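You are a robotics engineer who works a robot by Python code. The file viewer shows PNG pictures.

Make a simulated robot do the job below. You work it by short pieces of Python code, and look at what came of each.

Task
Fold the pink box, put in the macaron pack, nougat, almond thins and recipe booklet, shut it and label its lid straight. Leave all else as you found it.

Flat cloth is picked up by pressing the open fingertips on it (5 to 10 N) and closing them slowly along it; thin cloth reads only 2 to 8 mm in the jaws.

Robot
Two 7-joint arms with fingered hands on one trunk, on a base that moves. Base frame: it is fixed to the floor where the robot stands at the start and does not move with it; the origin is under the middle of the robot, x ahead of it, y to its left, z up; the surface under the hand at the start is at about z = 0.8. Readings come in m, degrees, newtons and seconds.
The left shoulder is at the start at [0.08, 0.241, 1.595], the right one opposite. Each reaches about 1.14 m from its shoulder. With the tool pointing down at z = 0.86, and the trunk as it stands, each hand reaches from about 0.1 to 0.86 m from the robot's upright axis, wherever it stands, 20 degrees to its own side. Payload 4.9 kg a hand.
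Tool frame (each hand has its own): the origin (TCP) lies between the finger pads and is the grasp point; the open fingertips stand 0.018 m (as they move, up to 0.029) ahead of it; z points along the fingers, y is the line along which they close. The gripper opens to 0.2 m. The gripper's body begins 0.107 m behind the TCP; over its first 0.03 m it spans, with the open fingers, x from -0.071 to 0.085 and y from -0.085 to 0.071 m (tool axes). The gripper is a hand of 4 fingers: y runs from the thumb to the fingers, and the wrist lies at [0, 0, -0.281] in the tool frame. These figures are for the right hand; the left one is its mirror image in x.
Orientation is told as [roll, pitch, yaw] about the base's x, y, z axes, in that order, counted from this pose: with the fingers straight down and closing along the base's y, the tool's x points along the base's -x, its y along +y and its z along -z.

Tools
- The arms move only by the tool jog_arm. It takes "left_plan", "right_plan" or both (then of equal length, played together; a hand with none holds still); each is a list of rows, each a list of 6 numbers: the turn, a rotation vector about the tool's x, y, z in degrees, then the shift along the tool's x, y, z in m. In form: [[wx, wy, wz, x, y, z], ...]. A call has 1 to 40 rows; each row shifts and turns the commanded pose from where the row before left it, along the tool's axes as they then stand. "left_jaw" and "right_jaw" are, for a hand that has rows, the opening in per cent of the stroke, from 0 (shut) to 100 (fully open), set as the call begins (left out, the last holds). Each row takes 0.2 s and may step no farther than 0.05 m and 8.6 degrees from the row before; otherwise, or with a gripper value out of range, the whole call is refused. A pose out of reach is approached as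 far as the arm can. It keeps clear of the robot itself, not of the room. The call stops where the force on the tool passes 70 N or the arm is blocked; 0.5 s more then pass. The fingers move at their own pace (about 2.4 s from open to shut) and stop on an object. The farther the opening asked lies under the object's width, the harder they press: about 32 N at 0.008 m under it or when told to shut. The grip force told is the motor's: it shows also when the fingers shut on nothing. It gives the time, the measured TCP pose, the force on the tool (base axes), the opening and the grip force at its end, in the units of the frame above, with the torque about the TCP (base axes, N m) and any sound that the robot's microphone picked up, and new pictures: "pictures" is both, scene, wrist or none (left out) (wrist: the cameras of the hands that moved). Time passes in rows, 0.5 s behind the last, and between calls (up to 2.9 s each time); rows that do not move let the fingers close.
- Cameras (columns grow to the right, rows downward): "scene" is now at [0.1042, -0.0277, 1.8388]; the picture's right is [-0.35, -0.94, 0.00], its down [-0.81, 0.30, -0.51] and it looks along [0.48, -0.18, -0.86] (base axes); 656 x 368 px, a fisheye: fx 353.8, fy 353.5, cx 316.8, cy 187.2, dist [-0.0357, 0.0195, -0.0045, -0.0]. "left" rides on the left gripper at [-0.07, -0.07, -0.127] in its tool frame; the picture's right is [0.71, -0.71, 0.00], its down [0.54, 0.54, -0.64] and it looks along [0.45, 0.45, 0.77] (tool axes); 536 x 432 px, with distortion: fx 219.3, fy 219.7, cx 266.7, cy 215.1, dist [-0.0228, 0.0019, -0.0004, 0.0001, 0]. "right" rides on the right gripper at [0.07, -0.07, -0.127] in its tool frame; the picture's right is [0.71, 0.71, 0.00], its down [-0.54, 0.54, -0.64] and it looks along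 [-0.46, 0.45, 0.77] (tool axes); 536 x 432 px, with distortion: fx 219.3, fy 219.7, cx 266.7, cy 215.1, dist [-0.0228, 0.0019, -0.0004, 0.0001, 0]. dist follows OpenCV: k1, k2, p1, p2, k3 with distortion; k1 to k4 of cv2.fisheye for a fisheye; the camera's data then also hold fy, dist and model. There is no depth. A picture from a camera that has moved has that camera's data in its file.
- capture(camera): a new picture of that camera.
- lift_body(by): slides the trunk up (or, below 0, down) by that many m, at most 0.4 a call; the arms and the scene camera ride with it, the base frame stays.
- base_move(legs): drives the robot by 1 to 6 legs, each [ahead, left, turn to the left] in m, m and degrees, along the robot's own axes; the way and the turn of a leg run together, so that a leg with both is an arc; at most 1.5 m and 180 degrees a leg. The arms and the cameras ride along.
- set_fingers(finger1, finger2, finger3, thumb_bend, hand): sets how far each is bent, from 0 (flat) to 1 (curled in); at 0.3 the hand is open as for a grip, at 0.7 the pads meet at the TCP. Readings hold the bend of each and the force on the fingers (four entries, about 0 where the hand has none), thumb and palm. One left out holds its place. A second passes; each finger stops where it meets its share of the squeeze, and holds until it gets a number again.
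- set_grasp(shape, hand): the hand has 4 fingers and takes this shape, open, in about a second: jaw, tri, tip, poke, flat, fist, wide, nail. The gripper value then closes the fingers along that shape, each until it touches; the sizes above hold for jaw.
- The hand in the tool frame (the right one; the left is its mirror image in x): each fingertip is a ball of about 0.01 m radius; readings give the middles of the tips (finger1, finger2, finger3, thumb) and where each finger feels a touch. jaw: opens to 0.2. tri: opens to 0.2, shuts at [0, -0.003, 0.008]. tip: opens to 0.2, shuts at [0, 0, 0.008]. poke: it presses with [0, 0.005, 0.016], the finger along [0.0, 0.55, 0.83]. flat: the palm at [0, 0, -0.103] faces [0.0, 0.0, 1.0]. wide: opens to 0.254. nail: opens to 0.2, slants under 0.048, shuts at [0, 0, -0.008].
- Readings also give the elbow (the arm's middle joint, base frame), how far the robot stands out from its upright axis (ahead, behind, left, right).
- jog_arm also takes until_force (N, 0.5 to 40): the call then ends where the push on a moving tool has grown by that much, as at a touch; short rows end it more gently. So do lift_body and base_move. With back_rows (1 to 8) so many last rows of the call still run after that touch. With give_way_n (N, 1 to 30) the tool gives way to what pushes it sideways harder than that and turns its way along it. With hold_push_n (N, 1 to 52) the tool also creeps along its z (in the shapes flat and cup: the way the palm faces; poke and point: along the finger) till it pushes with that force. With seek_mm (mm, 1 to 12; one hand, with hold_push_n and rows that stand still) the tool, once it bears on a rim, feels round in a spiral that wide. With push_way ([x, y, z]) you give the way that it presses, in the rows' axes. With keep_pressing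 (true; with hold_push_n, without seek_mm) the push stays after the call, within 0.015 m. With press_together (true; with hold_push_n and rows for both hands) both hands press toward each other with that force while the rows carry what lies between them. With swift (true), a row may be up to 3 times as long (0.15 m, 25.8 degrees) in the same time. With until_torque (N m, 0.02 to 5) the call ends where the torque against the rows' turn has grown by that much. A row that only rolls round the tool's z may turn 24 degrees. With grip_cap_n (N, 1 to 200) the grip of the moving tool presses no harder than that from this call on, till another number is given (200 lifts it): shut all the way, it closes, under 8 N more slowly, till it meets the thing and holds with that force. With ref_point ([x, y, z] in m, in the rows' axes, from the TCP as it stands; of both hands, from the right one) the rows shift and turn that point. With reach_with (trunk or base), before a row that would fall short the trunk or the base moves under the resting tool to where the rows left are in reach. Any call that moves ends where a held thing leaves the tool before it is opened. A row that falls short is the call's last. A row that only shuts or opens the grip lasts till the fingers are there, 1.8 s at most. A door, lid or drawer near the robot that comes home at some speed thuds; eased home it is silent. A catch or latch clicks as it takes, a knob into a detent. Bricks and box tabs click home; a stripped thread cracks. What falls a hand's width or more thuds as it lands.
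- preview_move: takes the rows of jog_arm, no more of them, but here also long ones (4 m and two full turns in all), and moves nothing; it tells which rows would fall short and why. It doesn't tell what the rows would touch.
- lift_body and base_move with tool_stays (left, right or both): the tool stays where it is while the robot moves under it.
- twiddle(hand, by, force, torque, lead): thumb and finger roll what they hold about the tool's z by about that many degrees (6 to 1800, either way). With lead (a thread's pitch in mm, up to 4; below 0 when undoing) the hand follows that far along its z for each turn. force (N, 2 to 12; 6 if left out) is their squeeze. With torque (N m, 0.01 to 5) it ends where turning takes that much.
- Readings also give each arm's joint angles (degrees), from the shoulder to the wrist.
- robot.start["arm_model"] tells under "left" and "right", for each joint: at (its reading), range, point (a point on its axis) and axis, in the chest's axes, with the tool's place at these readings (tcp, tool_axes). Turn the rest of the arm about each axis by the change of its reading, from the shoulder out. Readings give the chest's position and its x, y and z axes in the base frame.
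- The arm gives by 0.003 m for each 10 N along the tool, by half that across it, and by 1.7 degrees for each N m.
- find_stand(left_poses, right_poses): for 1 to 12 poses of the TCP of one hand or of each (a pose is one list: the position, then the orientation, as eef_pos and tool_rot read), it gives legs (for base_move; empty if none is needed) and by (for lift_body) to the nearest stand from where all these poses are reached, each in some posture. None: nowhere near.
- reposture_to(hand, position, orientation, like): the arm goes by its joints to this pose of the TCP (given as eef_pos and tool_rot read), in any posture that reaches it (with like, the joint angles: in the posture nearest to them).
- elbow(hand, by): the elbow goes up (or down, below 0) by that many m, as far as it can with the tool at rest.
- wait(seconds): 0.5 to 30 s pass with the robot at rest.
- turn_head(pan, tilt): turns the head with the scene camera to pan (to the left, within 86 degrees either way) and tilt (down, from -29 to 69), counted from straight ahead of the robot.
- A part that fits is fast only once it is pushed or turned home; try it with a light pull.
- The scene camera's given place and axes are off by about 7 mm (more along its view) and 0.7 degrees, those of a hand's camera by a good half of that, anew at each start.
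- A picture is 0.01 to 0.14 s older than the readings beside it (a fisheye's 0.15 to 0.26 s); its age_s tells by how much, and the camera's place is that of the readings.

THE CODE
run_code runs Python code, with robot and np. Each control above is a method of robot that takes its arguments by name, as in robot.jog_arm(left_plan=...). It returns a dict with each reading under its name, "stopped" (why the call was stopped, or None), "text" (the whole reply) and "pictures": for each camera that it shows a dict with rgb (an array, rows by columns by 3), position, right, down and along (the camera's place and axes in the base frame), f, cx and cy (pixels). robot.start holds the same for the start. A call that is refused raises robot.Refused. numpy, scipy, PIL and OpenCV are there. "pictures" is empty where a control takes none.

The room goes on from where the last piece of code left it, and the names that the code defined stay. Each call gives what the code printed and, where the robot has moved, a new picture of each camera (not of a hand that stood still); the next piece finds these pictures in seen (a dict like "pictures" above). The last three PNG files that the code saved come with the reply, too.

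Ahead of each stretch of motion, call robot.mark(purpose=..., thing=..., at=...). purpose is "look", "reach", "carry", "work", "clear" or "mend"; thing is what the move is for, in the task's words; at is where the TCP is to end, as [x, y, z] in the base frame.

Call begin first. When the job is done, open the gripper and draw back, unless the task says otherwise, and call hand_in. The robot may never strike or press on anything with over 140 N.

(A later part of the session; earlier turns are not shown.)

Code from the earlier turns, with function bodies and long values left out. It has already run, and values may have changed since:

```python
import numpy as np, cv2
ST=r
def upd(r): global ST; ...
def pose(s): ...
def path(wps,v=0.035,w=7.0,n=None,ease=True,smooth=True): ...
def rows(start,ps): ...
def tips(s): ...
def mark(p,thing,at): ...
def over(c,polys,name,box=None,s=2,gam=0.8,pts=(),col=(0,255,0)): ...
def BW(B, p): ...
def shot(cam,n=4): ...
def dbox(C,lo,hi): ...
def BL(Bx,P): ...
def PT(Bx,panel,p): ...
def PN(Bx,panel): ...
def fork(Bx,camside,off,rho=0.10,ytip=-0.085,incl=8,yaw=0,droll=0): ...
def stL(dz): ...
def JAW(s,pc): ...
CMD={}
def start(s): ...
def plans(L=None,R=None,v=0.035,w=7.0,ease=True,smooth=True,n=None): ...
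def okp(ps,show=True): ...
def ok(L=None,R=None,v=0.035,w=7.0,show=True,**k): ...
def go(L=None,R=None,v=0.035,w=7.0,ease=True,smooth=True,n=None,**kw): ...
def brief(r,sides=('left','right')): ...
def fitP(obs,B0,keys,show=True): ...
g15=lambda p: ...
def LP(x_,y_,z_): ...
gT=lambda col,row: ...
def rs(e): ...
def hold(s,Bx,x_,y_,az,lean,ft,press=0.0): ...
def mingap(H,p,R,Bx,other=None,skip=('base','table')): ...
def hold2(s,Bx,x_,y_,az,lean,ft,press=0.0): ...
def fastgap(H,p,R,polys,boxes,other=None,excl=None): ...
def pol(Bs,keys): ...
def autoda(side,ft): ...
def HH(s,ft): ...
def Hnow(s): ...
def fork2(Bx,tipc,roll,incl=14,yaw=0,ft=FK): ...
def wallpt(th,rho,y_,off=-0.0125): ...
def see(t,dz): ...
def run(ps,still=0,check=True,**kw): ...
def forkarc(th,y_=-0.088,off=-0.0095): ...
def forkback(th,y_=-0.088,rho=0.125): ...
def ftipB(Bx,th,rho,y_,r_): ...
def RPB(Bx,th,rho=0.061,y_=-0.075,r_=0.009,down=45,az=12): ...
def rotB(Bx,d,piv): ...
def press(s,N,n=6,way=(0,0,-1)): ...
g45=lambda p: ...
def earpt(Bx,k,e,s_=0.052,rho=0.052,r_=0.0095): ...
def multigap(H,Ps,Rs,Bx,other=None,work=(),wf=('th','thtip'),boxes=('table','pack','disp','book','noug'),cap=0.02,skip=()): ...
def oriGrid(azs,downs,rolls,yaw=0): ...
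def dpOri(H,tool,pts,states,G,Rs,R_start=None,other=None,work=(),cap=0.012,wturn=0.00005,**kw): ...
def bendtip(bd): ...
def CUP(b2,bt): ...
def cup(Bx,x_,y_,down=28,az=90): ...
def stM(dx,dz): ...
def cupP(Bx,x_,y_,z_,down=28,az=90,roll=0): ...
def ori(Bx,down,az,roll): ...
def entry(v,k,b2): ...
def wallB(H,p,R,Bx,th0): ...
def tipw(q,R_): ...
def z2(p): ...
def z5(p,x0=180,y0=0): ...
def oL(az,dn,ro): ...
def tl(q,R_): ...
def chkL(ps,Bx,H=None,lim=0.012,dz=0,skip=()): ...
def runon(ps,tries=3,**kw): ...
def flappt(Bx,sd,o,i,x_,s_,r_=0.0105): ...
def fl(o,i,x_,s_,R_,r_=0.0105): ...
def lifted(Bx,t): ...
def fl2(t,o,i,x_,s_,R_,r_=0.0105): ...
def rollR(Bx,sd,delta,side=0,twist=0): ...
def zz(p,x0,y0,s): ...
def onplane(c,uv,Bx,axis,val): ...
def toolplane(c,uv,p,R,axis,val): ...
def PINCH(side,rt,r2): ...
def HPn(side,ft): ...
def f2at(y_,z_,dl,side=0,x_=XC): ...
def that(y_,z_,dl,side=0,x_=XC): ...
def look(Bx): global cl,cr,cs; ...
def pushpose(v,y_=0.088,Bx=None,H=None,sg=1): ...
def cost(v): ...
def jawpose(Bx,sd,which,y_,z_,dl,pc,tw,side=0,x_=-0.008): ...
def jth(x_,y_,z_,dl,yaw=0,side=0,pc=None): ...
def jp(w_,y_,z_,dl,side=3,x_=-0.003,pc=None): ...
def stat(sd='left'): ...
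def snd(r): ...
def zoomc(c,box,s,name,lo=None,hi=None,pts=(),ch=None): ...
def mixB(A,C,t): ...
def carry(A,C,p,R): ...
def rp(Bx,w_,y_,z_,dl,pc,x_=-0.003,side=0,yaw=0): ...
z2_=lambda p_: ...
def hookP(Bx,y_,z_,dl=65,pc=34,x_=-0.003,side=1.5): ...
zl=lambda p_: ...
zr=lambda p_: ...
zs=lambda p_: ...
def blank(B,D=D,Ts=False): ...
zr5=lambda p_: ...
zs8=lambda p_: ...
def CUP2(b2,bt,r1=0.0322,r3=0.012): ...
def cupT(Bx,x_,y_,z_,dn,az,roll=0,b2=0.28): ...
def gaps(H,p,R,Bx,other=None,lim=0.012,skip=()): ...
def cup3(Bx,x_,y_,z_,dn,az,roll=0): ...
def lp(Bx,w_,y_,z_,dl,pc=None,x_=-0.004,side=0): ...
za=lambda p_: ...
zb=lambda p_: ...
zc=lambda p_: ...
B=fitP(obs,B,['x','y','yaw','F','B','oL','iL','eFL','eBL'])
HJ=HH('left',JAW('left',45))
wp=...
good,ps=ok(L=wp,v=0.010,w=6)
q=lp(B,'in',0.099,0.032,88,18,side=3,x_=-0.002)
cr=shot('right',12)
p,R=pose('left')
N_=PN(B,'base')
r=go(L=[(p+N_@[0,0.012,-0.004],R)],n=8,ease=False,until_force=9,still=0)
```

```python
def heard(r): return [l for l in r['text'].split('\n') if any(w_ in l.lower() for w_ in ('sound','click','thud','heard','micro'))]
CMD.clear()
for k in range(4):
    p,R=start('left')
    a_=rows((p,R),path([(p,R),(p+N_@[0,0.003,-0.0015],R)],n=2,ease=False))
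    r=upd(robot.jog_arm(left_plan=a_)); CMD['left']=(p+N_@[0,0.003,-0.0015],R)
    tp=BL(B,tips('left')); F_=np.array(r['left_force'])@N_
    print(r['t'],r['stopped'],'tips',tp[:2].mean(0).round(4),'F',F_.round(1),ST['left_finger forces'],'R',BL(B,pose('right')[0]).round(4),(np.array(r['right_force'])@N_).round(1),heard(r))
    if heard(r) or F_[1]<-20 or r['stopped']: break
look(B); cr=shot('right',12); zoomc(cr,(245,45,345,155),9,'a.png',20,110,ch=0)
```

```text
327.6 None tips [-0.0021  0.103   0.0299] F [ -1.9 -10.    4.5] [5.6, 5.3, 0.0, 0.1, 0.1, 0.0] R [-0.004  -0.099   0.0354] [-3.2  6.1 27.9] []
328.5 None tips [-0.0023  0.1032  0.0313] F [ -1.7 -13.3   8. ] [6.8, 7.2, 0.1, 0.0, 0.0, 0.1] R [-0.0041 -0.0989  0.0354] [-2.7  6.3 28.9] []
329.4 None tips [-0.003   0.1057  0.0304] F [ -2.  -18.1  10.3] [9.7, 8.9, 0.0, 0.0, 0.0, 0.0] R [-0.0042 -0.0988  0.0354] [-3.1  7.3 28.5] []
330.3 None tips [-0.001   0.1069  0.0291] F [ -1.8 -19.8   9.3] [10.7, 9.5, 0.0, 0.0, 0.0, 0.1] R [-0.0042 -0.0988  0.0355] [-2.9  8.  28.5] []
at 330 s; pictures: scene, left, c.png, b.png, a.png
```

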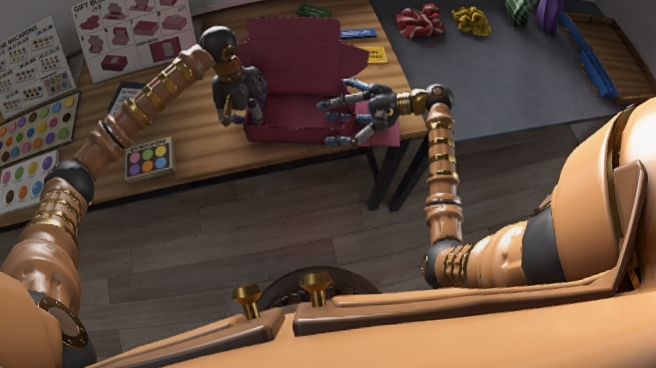

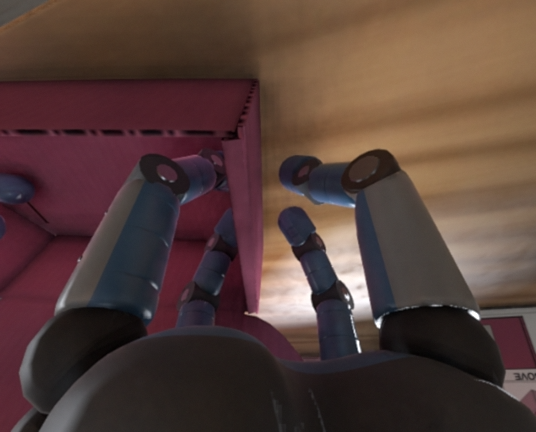

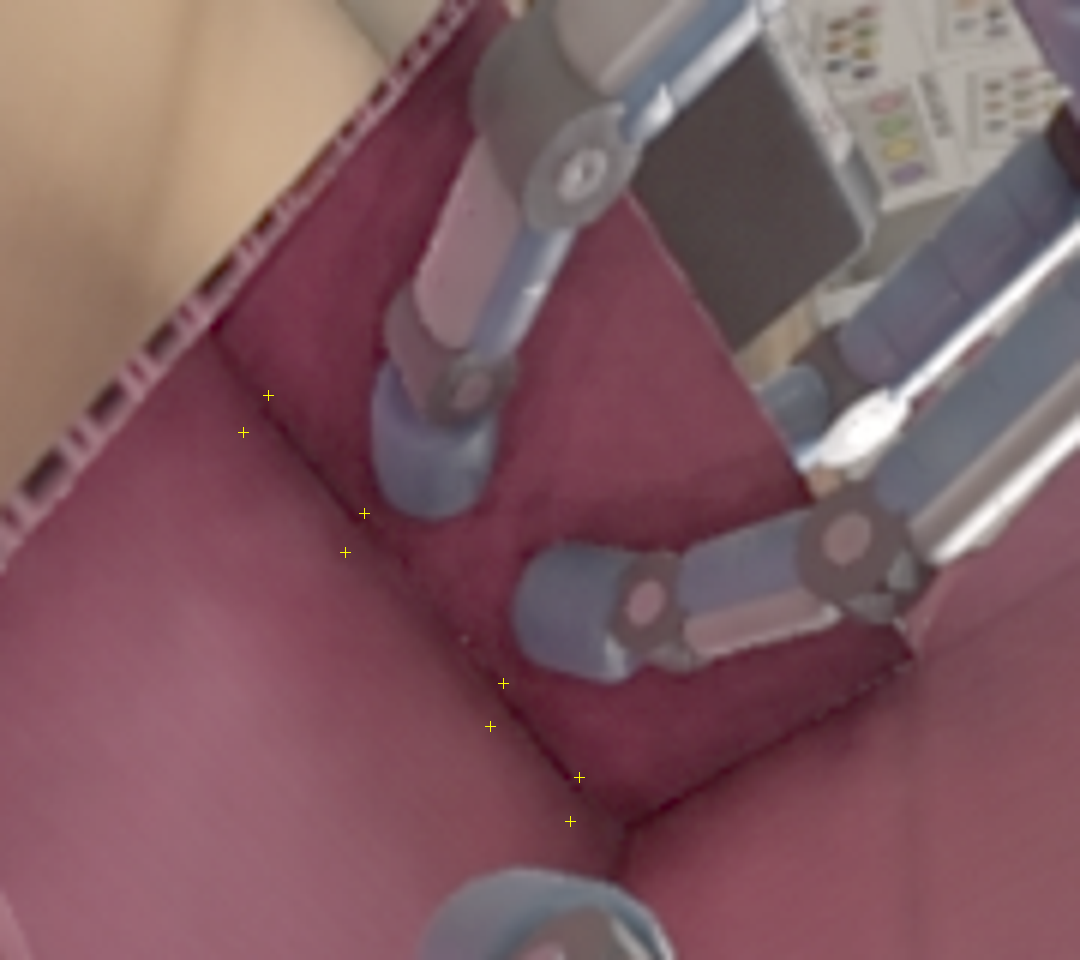

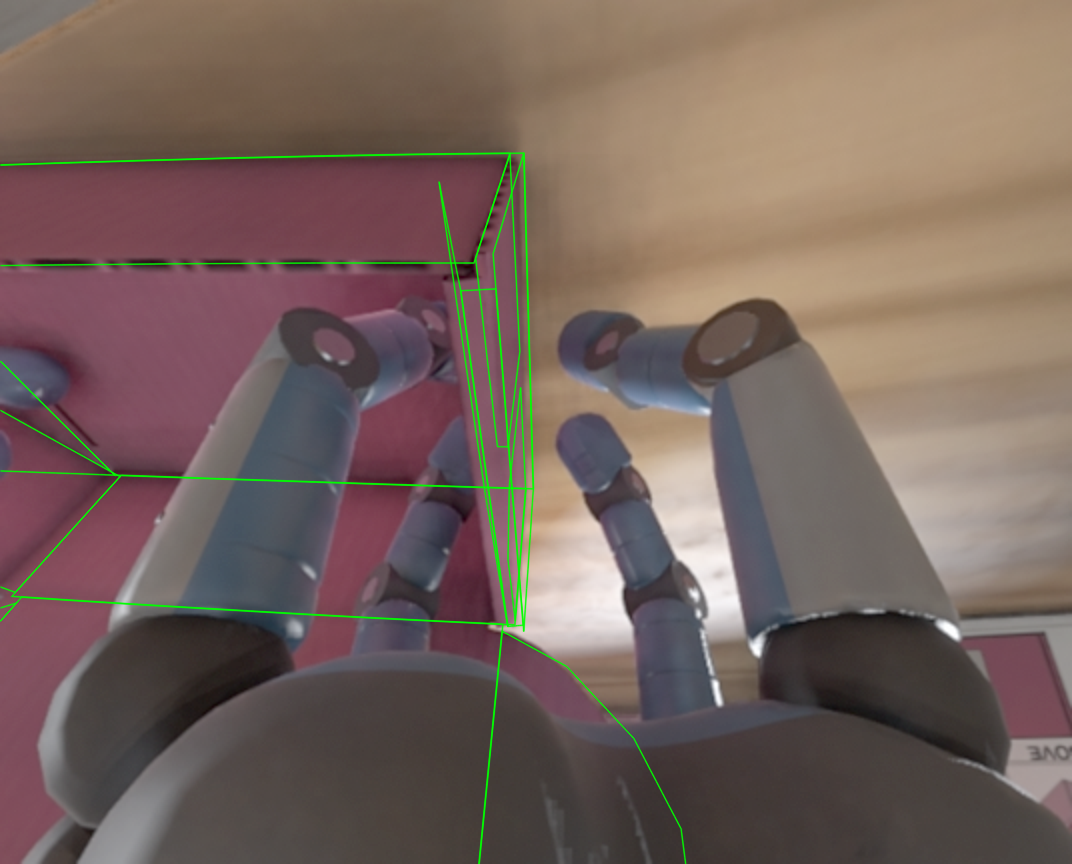

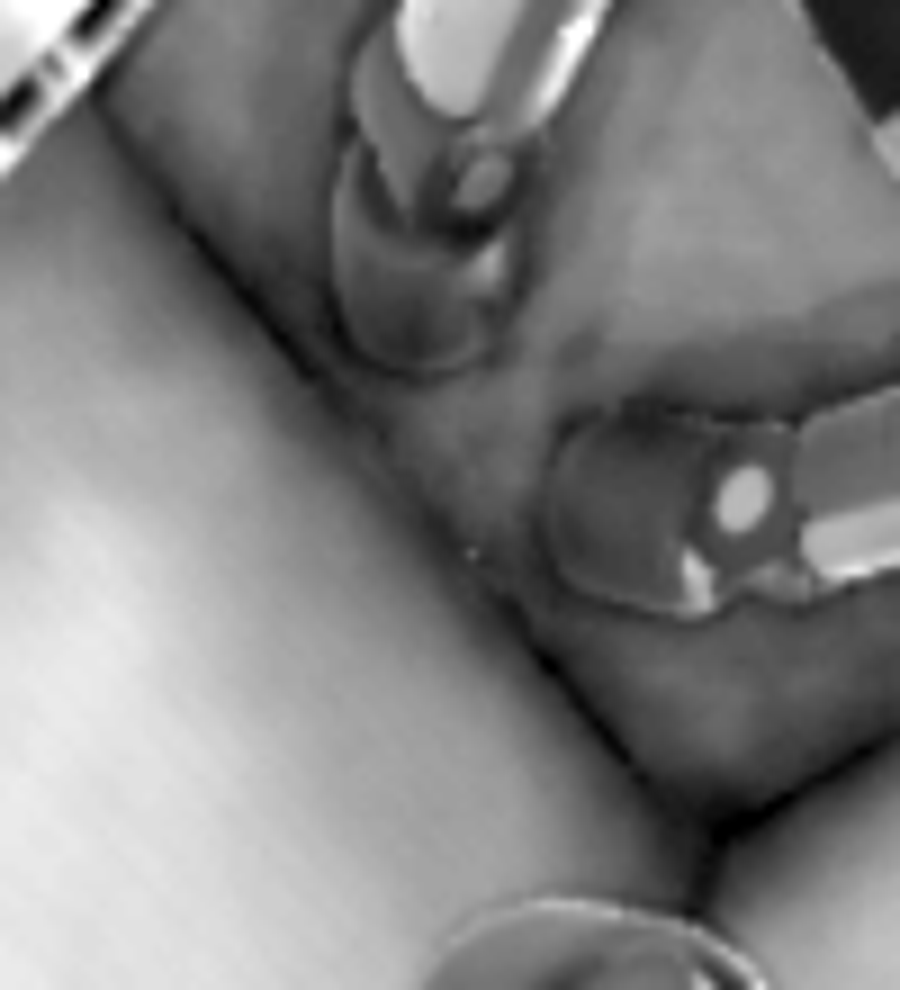

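```python
for k in range(3):
    p,R=start('left'); d_=N_@[0,0.003,-0.0005]
    r=upd(robot.jog_arm(left_plan=rows((p,R),path([(p,R),(p+d_,R)],n=2,ease=False)))); CMD['left']=(p+d_,R)
    tp=BL(B,tips('left')); F_=np.array(r['left_force'])@N_
    print(r['t'],r['stopped'],'tips',tp[:2].mean(0).round(4),'F',F_.round(1),ST['left_finger forces'],'R',BL(B,pose('right')[0]).round(4),(np.array(r['right_force'])@N_).round(1),heard(r))
    if heard(r) or F_[1]<-30 or r['stopped']: break
look(B); cr=shot('right',12); zoomc(cr,(245,45,345,155),9,'a.png',20,110,ch=0)
```

```text
331.2 None tips [-0.0018  0.1071  0.0277] F [  1.1 -23.6  10.4] [11.7, 11.5, 0.0, 0.0, 0.0, 0.0] R [-0.0042 -0.0988  0.0355] [-3.4  8.1 28. ] []
332.1 None tips [-0.003   0.1103  0.0291] F [  2.9 -26.2  12.1] [13.2, 13.0, 0.0, 0.0, 0.1, 0.1] R [-0.005  -0.0978  0.0358] [-2.  13.4 29.1] []
333.0 None tips [-0.0026  0.1112  0.0289] F [  2.7 -30.3  14. ] [16.0, 14.8, 0.0, 0.1, 0.0, 0.0] R [-0.0051 -0.0978  0.0358] [-0.5 13.7 28.9] []
at 333 s; pictures: scene, left, c.png, b.png, a.png
```

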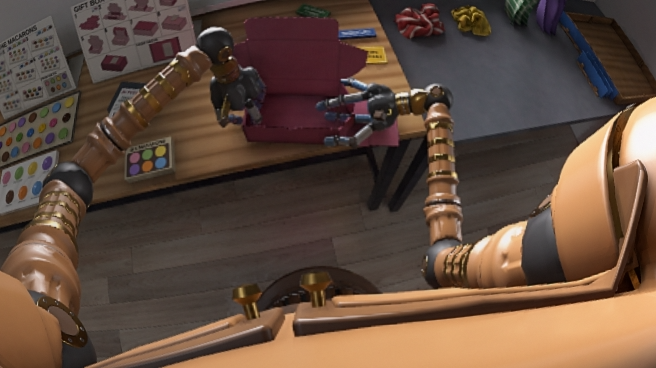

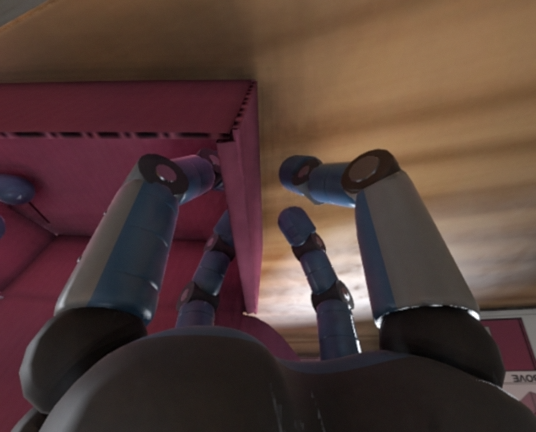

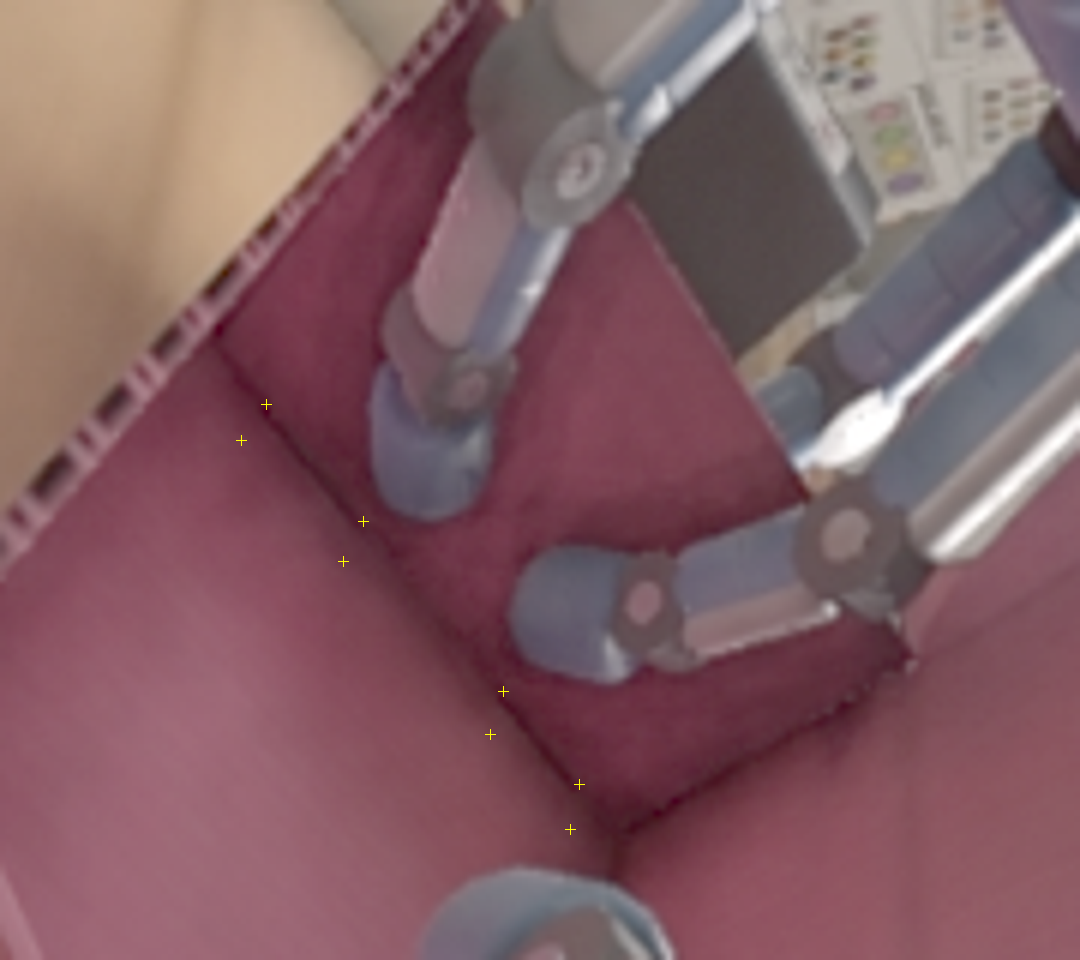

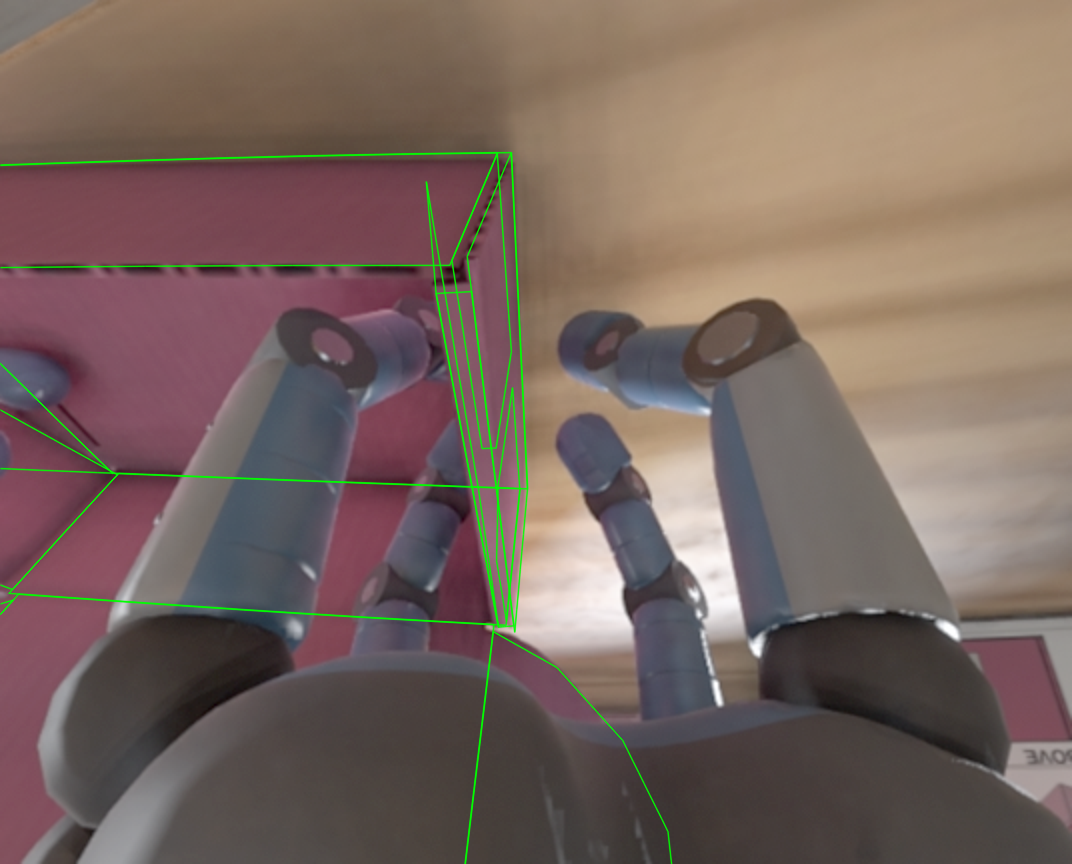

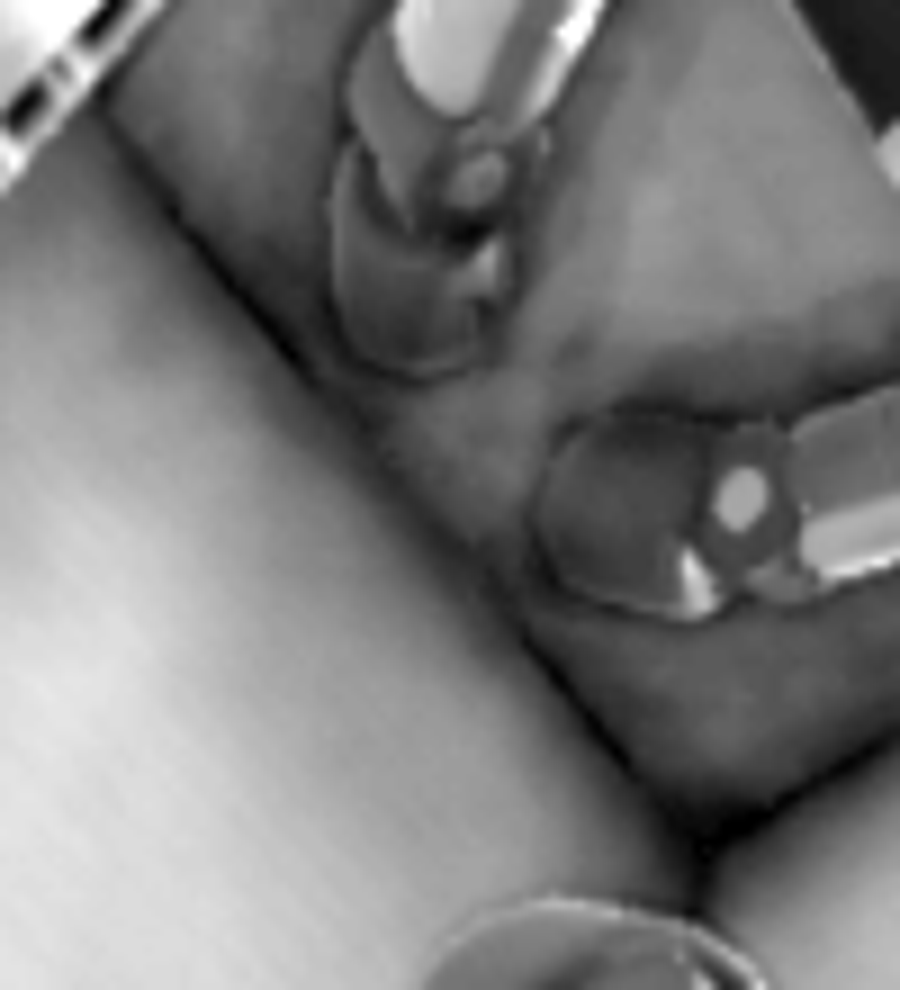

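```python
cl=shot('left',20); zoomc(cl,(195,70,275,170),10,'a.png',5,150)
zoomc(cl,(215,250,285,330),11,'b.png',5,150)
cr=shot('right',20); zoomc(cr,(240,0,400,160),6,'c.png',15,140)
print(BL(B,np.array(cl['position'])),BL(B,np.array(cr['position'])))
```

```text
[-0.1116  0.1422  0.1534] [-0.0774 -0.1995  0.1454]
at 333 s; pictures: a.png, b.png, c.png
```

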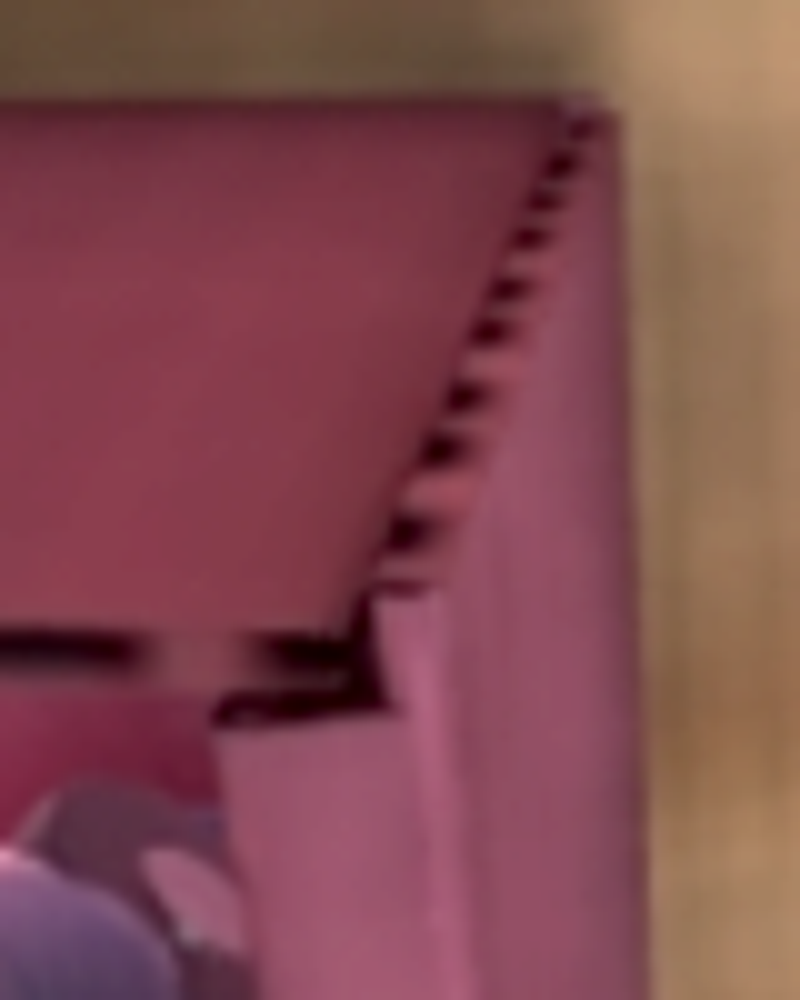

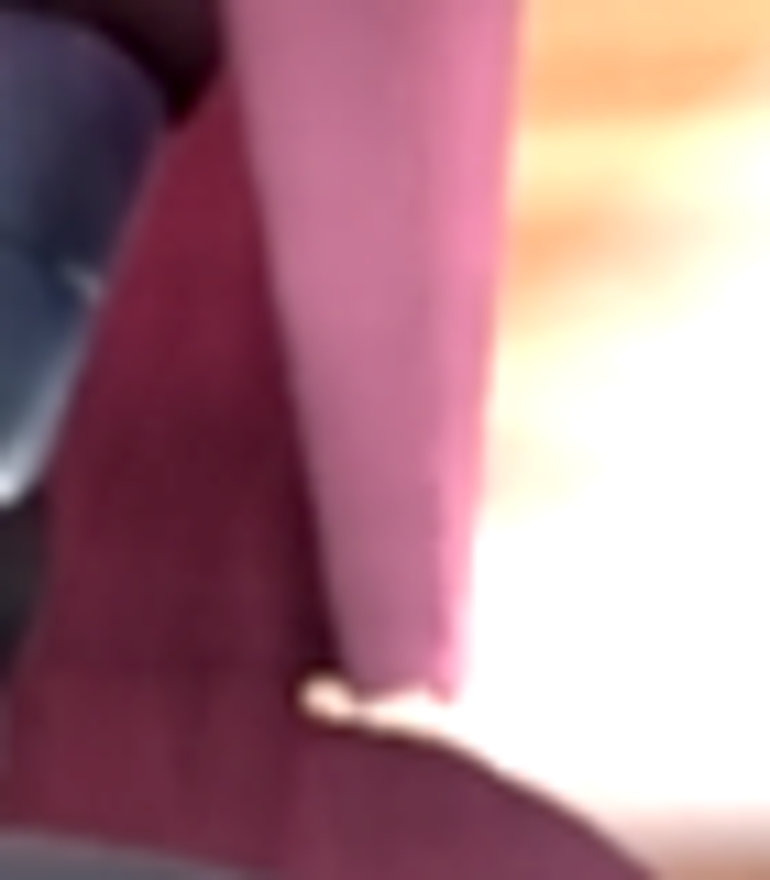

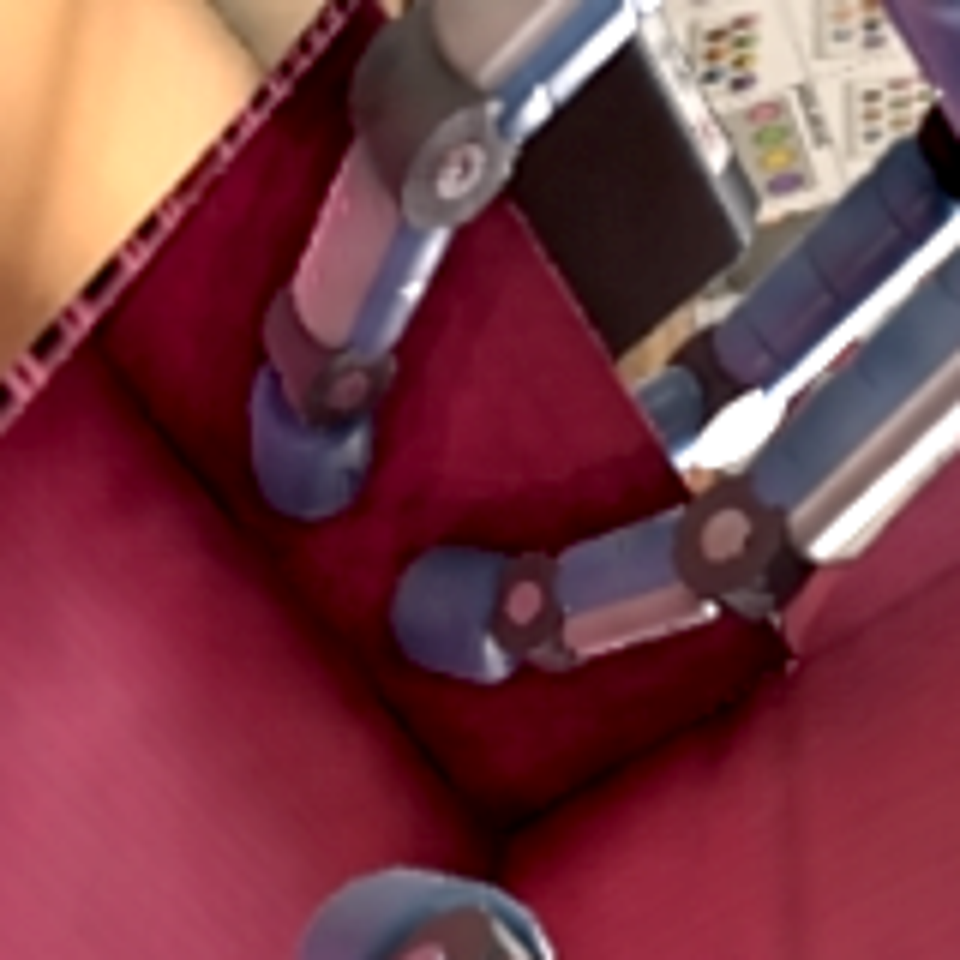

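```python
for k in range(4):
    p,R=start('left'); d_=N_@[0,0.0,-0.004]
    r=upd(robot.jog_arm(left_plan=rows((p,R),path([(p,R),(p+d_,R)],n=2,ease=False)))); CMD['left']=(p+d_,R)
    tp=BL(B,tips('left')); F_=np.array(r['left_force'])@N_
    print(r['t'],r['stopped'],'tips',tp[:2].mean(0).round(4),'F',F_.round(1),ST['left_finger forces'],'R',BL(B,pose('right')[0]).round(4),(np.array(r['right_force'])@N_).round(1),heard(r))
    if heard(r) or F_[2]>36 or r['stopped'] or tp[:2,2].mean()<0.02: break
cl=shot('left',20); zoomc(cl,(195,70,275,170),10,'a.png',5,150)
cr=shot('right',12); zoomc(cr,(245,45,345,155),9,'b.png',20,110,ch=0)
```

```text
333.9 None tips [-0.0017  0.1105  0.0269] F [  2.  -33.4  18.5] [16.6, 16.3, 0.0, 0.0, 0.0, 0.0] R [-0.0053 -0.0977  0.0358] [-1.6 14.4 29.6] []
334.8 None tips [-0.0027  0.1107  0.0253] F [  3.8 -34.   23. ] [17.8, 16.4, 0.1, 0.0, 0.0, 0.1] R [-0.0053 -0.0977  0.0358] [-1.1 14.9 29. ] []
335.7 None tips [-0.002   0.1105  0.0196] F [  1.6 -34.6  23. ] [17.6, 16.7, 0.0, 0.0, 0.0, 0.0] R [-0.0053 -0.0976  0.0358] [ 0.2 14.7 29.6] []
at 336 s; pictures: scene, left, a.png, b.png
```

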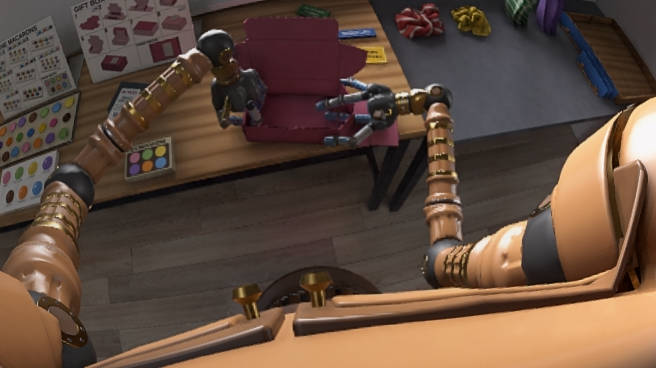

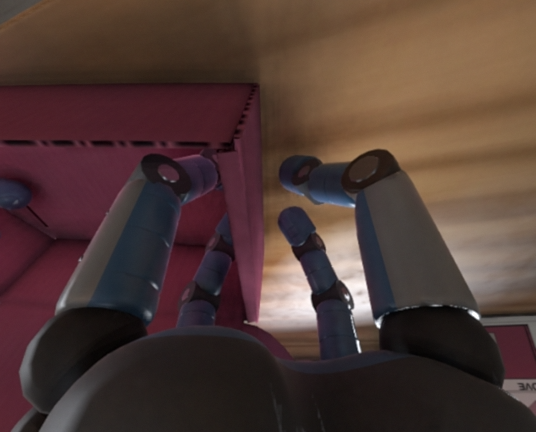

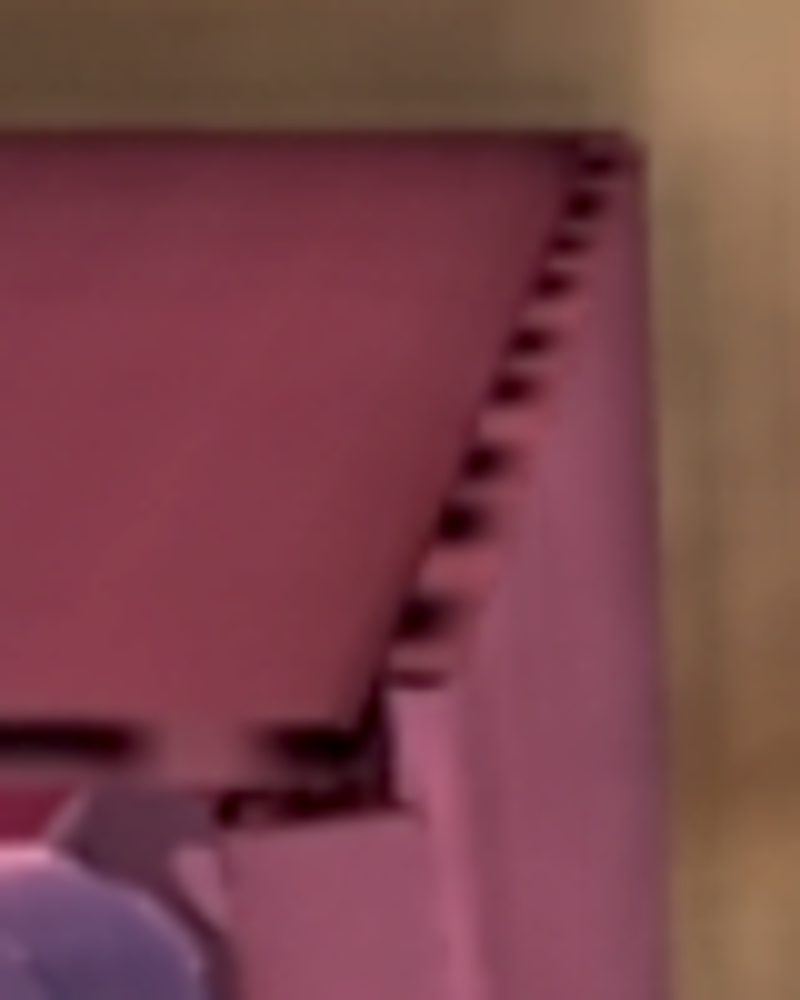

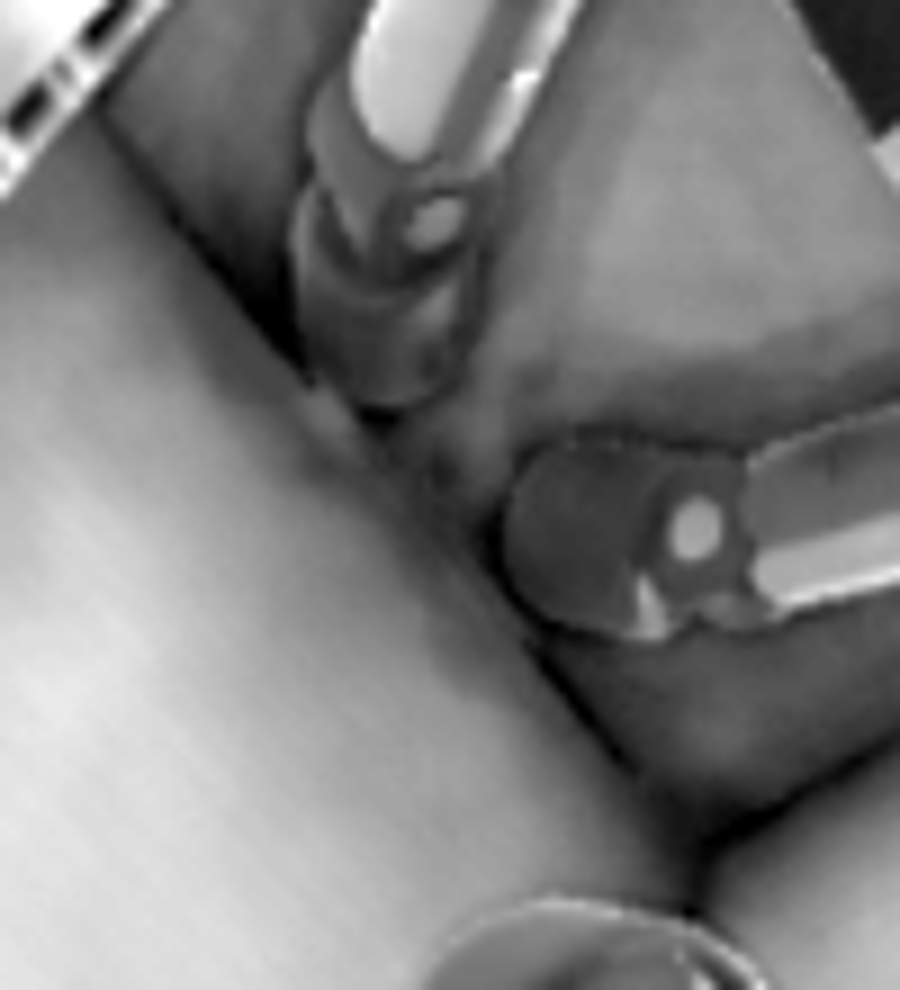

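```python
pc_,Rc_=start('left'); p,R=pose('left'); print(BL(B,pc_),BL(B,p))
B['x']+=0.003*N_[0,1]*0; 
q=lp(B,'in',0.074,0.032,88,42,side=3,x_=-0.002); print(BL(B,q[0]))
r=runon(plans(L=[(p+N_@[0,-0.002,-0.001],Rc_),q],n=7),left_jaw=42); snd(r); stat()
cl=shot('left',20); zoomc(cl,(225,70,325,190),9,'a.png',5,130)
over(cl,[],'l.png',s=2,gam=0.6)
cr=shot('right',12); zoomc(cr,(245,45,345,155),9,'b.png',20,110,ch=0)
```

```text
[-0.0029  0.1439  0.0186] [-0.0024  0.1302  0.0269]
[-0.0024  0.111   0.0387]
  err left [ 2.3  4.  -1.3] 0.5
t 338.3 stopped: None
  left [ 0.137  -0.0804  0.0414] F(table) [0.6 0.5 0.3] w 0.0826 ff [0.0, 0.1, 0.1, 0.1, 0.1, 0.1] q [34, 52, -89, 95, 51, -90, 0]
    right_still pressing with : 28
    right_touch : [None, [0.0012, 0.0862, 0.01], [-0.0551, 0.0033, -0.0446], [0.0008, -0.0725, 0.0095]]
SOUND: []
tips [[-0.0376, 0.0787, 0.0289], [0.0354, 0.0792, 0.0316], [0.0349, 0.1512, 0.0295], [-0.0372, 0.1519, 0.0259]]
ff [0.0, 0.1, 0.1, 0.1, 0.1, 0.1] w 0.0826
at 338 s; pictures: scene, left, a.png, l.png, b.png
```

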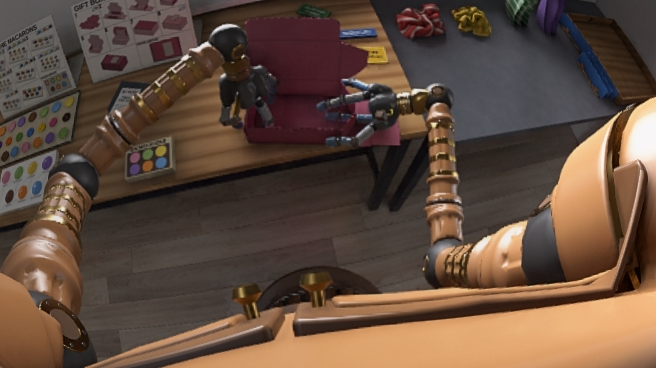

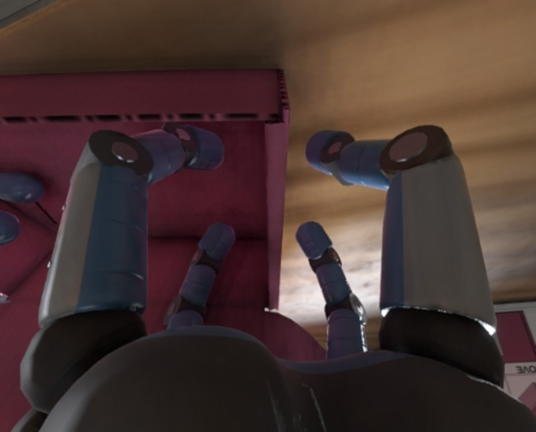

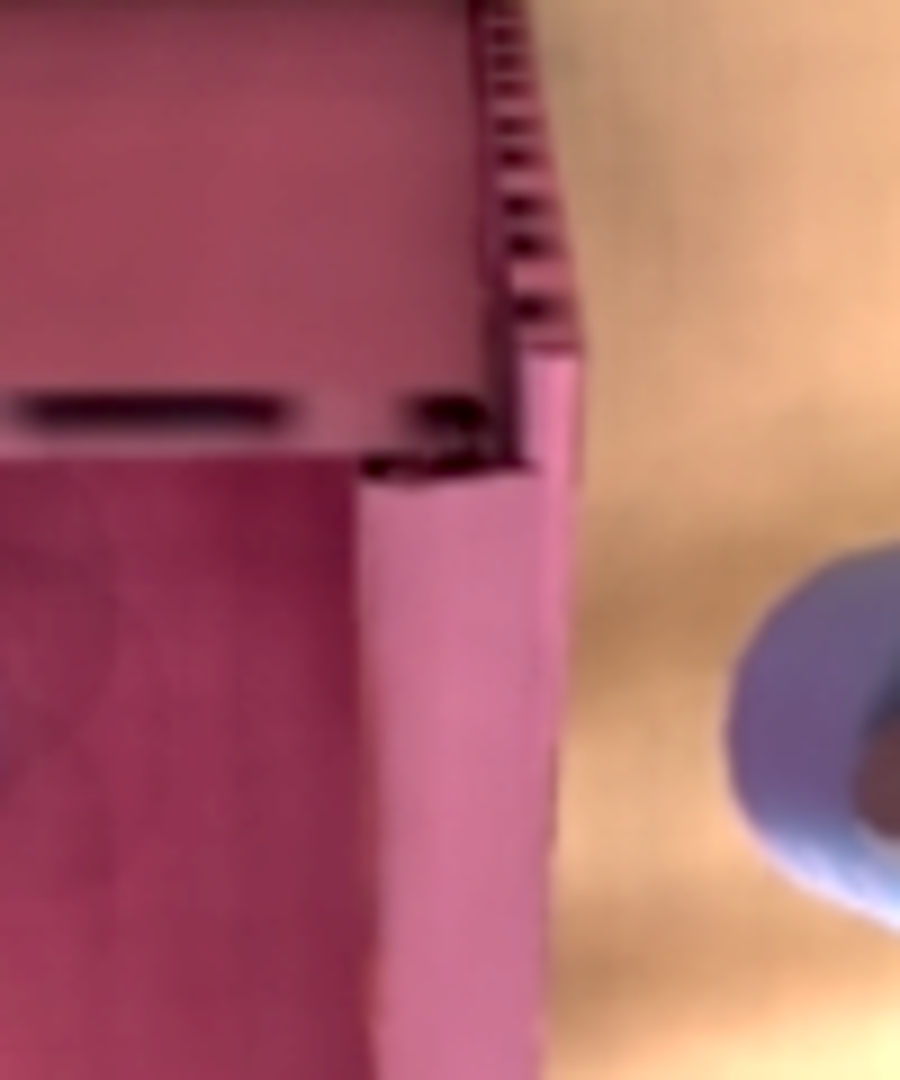

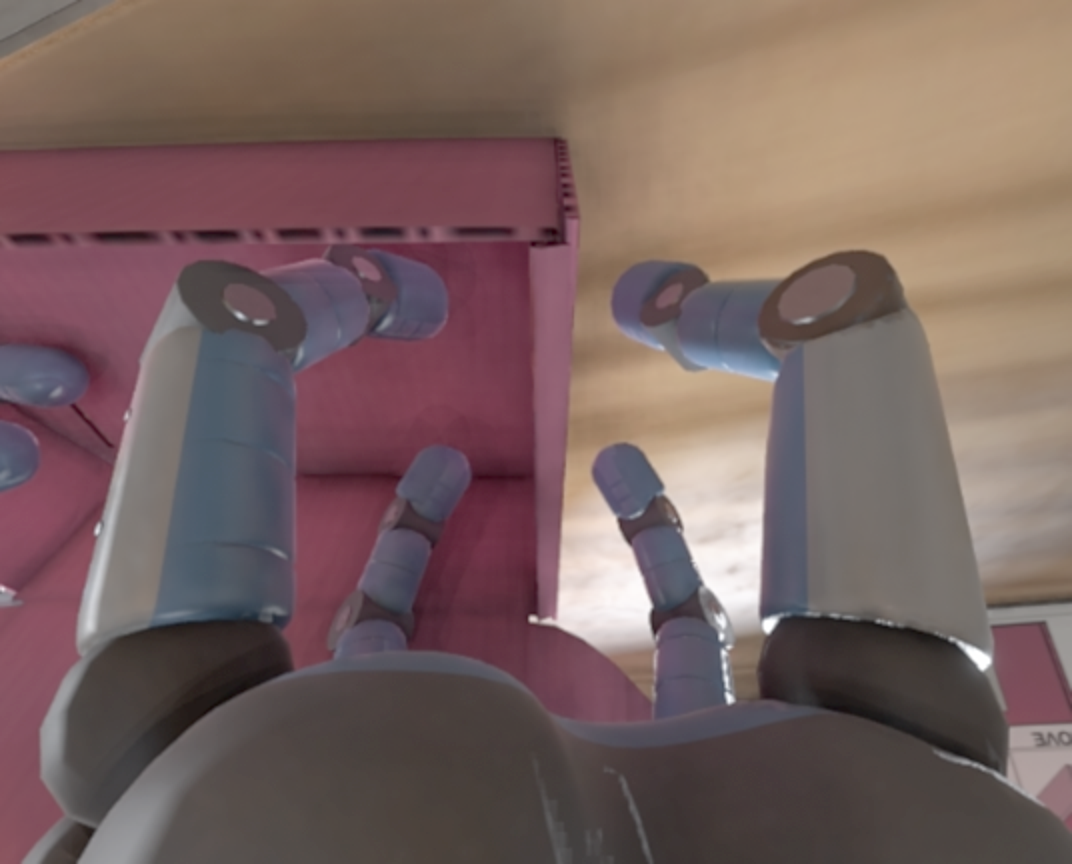

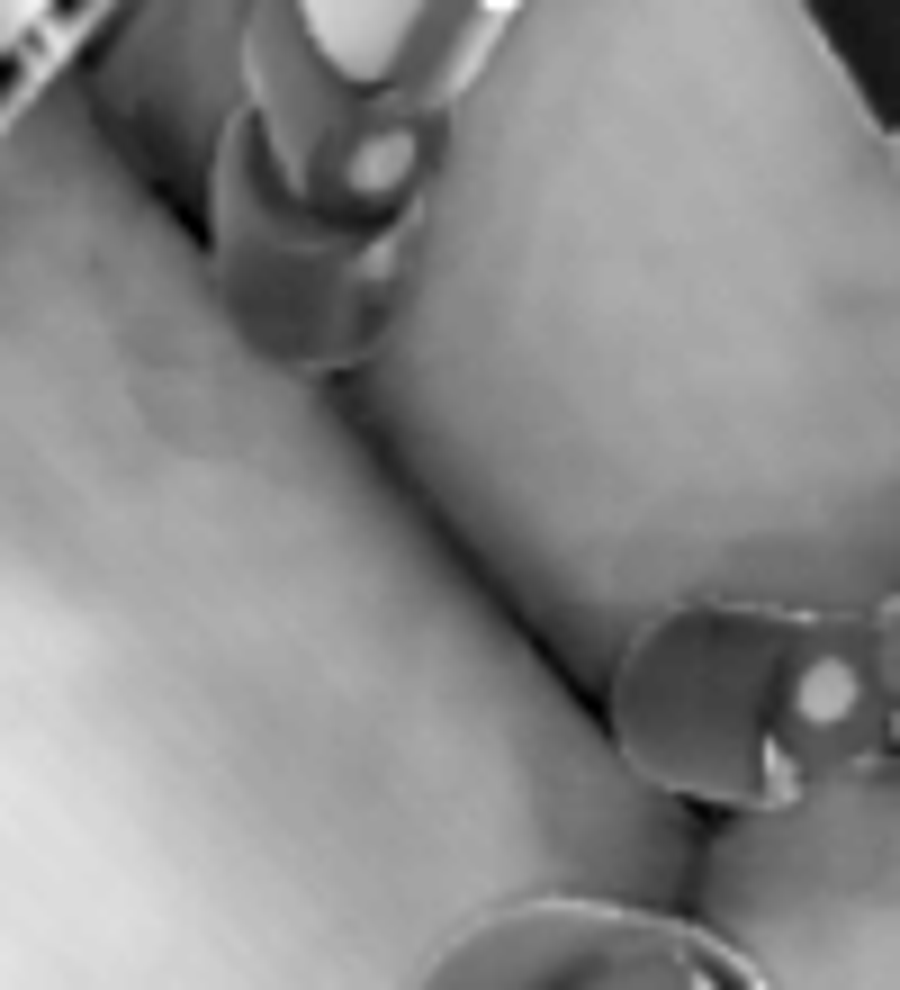

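```python
for u_ in ((360,600),(420,600),(535,600),(578,450)): print(onplane(cl,zz(u_,225,70,9),B,2,0.080).round(4))
yi=onplane(cl,zz((360,600),225,70,9),B,2,0.080)[1]
q1=lp(B,'in',0.090,0.098,88,30,side=2,x_=-0.002)
r=runon(plans(L=[q1],v=0.025),left_jaw=28)
q2=lp(B,'in',yi+0.002,0.097,89,11,side=1,x_=-0.001)
r=runon(plans(L=[q2],n=4),left_jaw=11); stat()
cl=shot('left',12); over(cl,[],'l.png',box=(200,50,340,260),s=4.5,gam=0.6,pts=[BW(B,[t_[0],t_[1],0.080]) for t_ in BL(B,tips('left'))[:2]]+[BW(B,[-0.06,yi,0.08]),BW(B,[-0.04,yi,0.08])])
```

```text
[-0.0748  0.116   0.08  ]
[-0.0749  0.1184  0.08  ]
[-0.0749  0.1229  0.08  ]
[-0.0807  0.1243  0.08  ]
  err left [-1.1 -1.3 -0.1] 0.3
t 339.8 stopped: None
  left [ 0.1357 -0.0784  0.1089] F(table) [0.4 0.4 0.5] w 0.0565 ff [0.0, 0.0, 0.1, 0.0, 0.0, 0.0] q [34, 56, -85, 100, 56, -96, 2]
    right_still pressing with : 28
    right_touch : [None, [0.0006, 0.0866, 0.0091], [-0.0546, 0.0026, -0.0433], [0.0004, -0.072, 0.0092]]
  err left [-0.6  0.7  0.9] 0.3
t 341.1 stopped: None
  left [ 0.141  -0.0628  0.1096] F(table) [-0.3  0.4 -0.2] w 0.0235 ff [0.0, 0.0, 0.1, 0.0, 0.1, 0.1] q [34, 56, -85, 98, 57, -97, 0]
    right_still pressing with : 28
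    right_touch : [None, [0.0016, 0.0883, 0.0089], [-0.0559, 0.0044, -0.0441], [0.0007, -0.0723, 0.0077]]
tips [[-0.0102, 0.1259, 0.1015], [0.0072, 0.1243, 0.1034], [0.0066, 0.1413, 0.1023], [-0.0122, 0.1437, 0.1004]]
ff [0.0, 0.0, 0.1, 0.0, 0.1, 0.1] w 0.0235
at 341 s; pictures: scene, left, l.png
```

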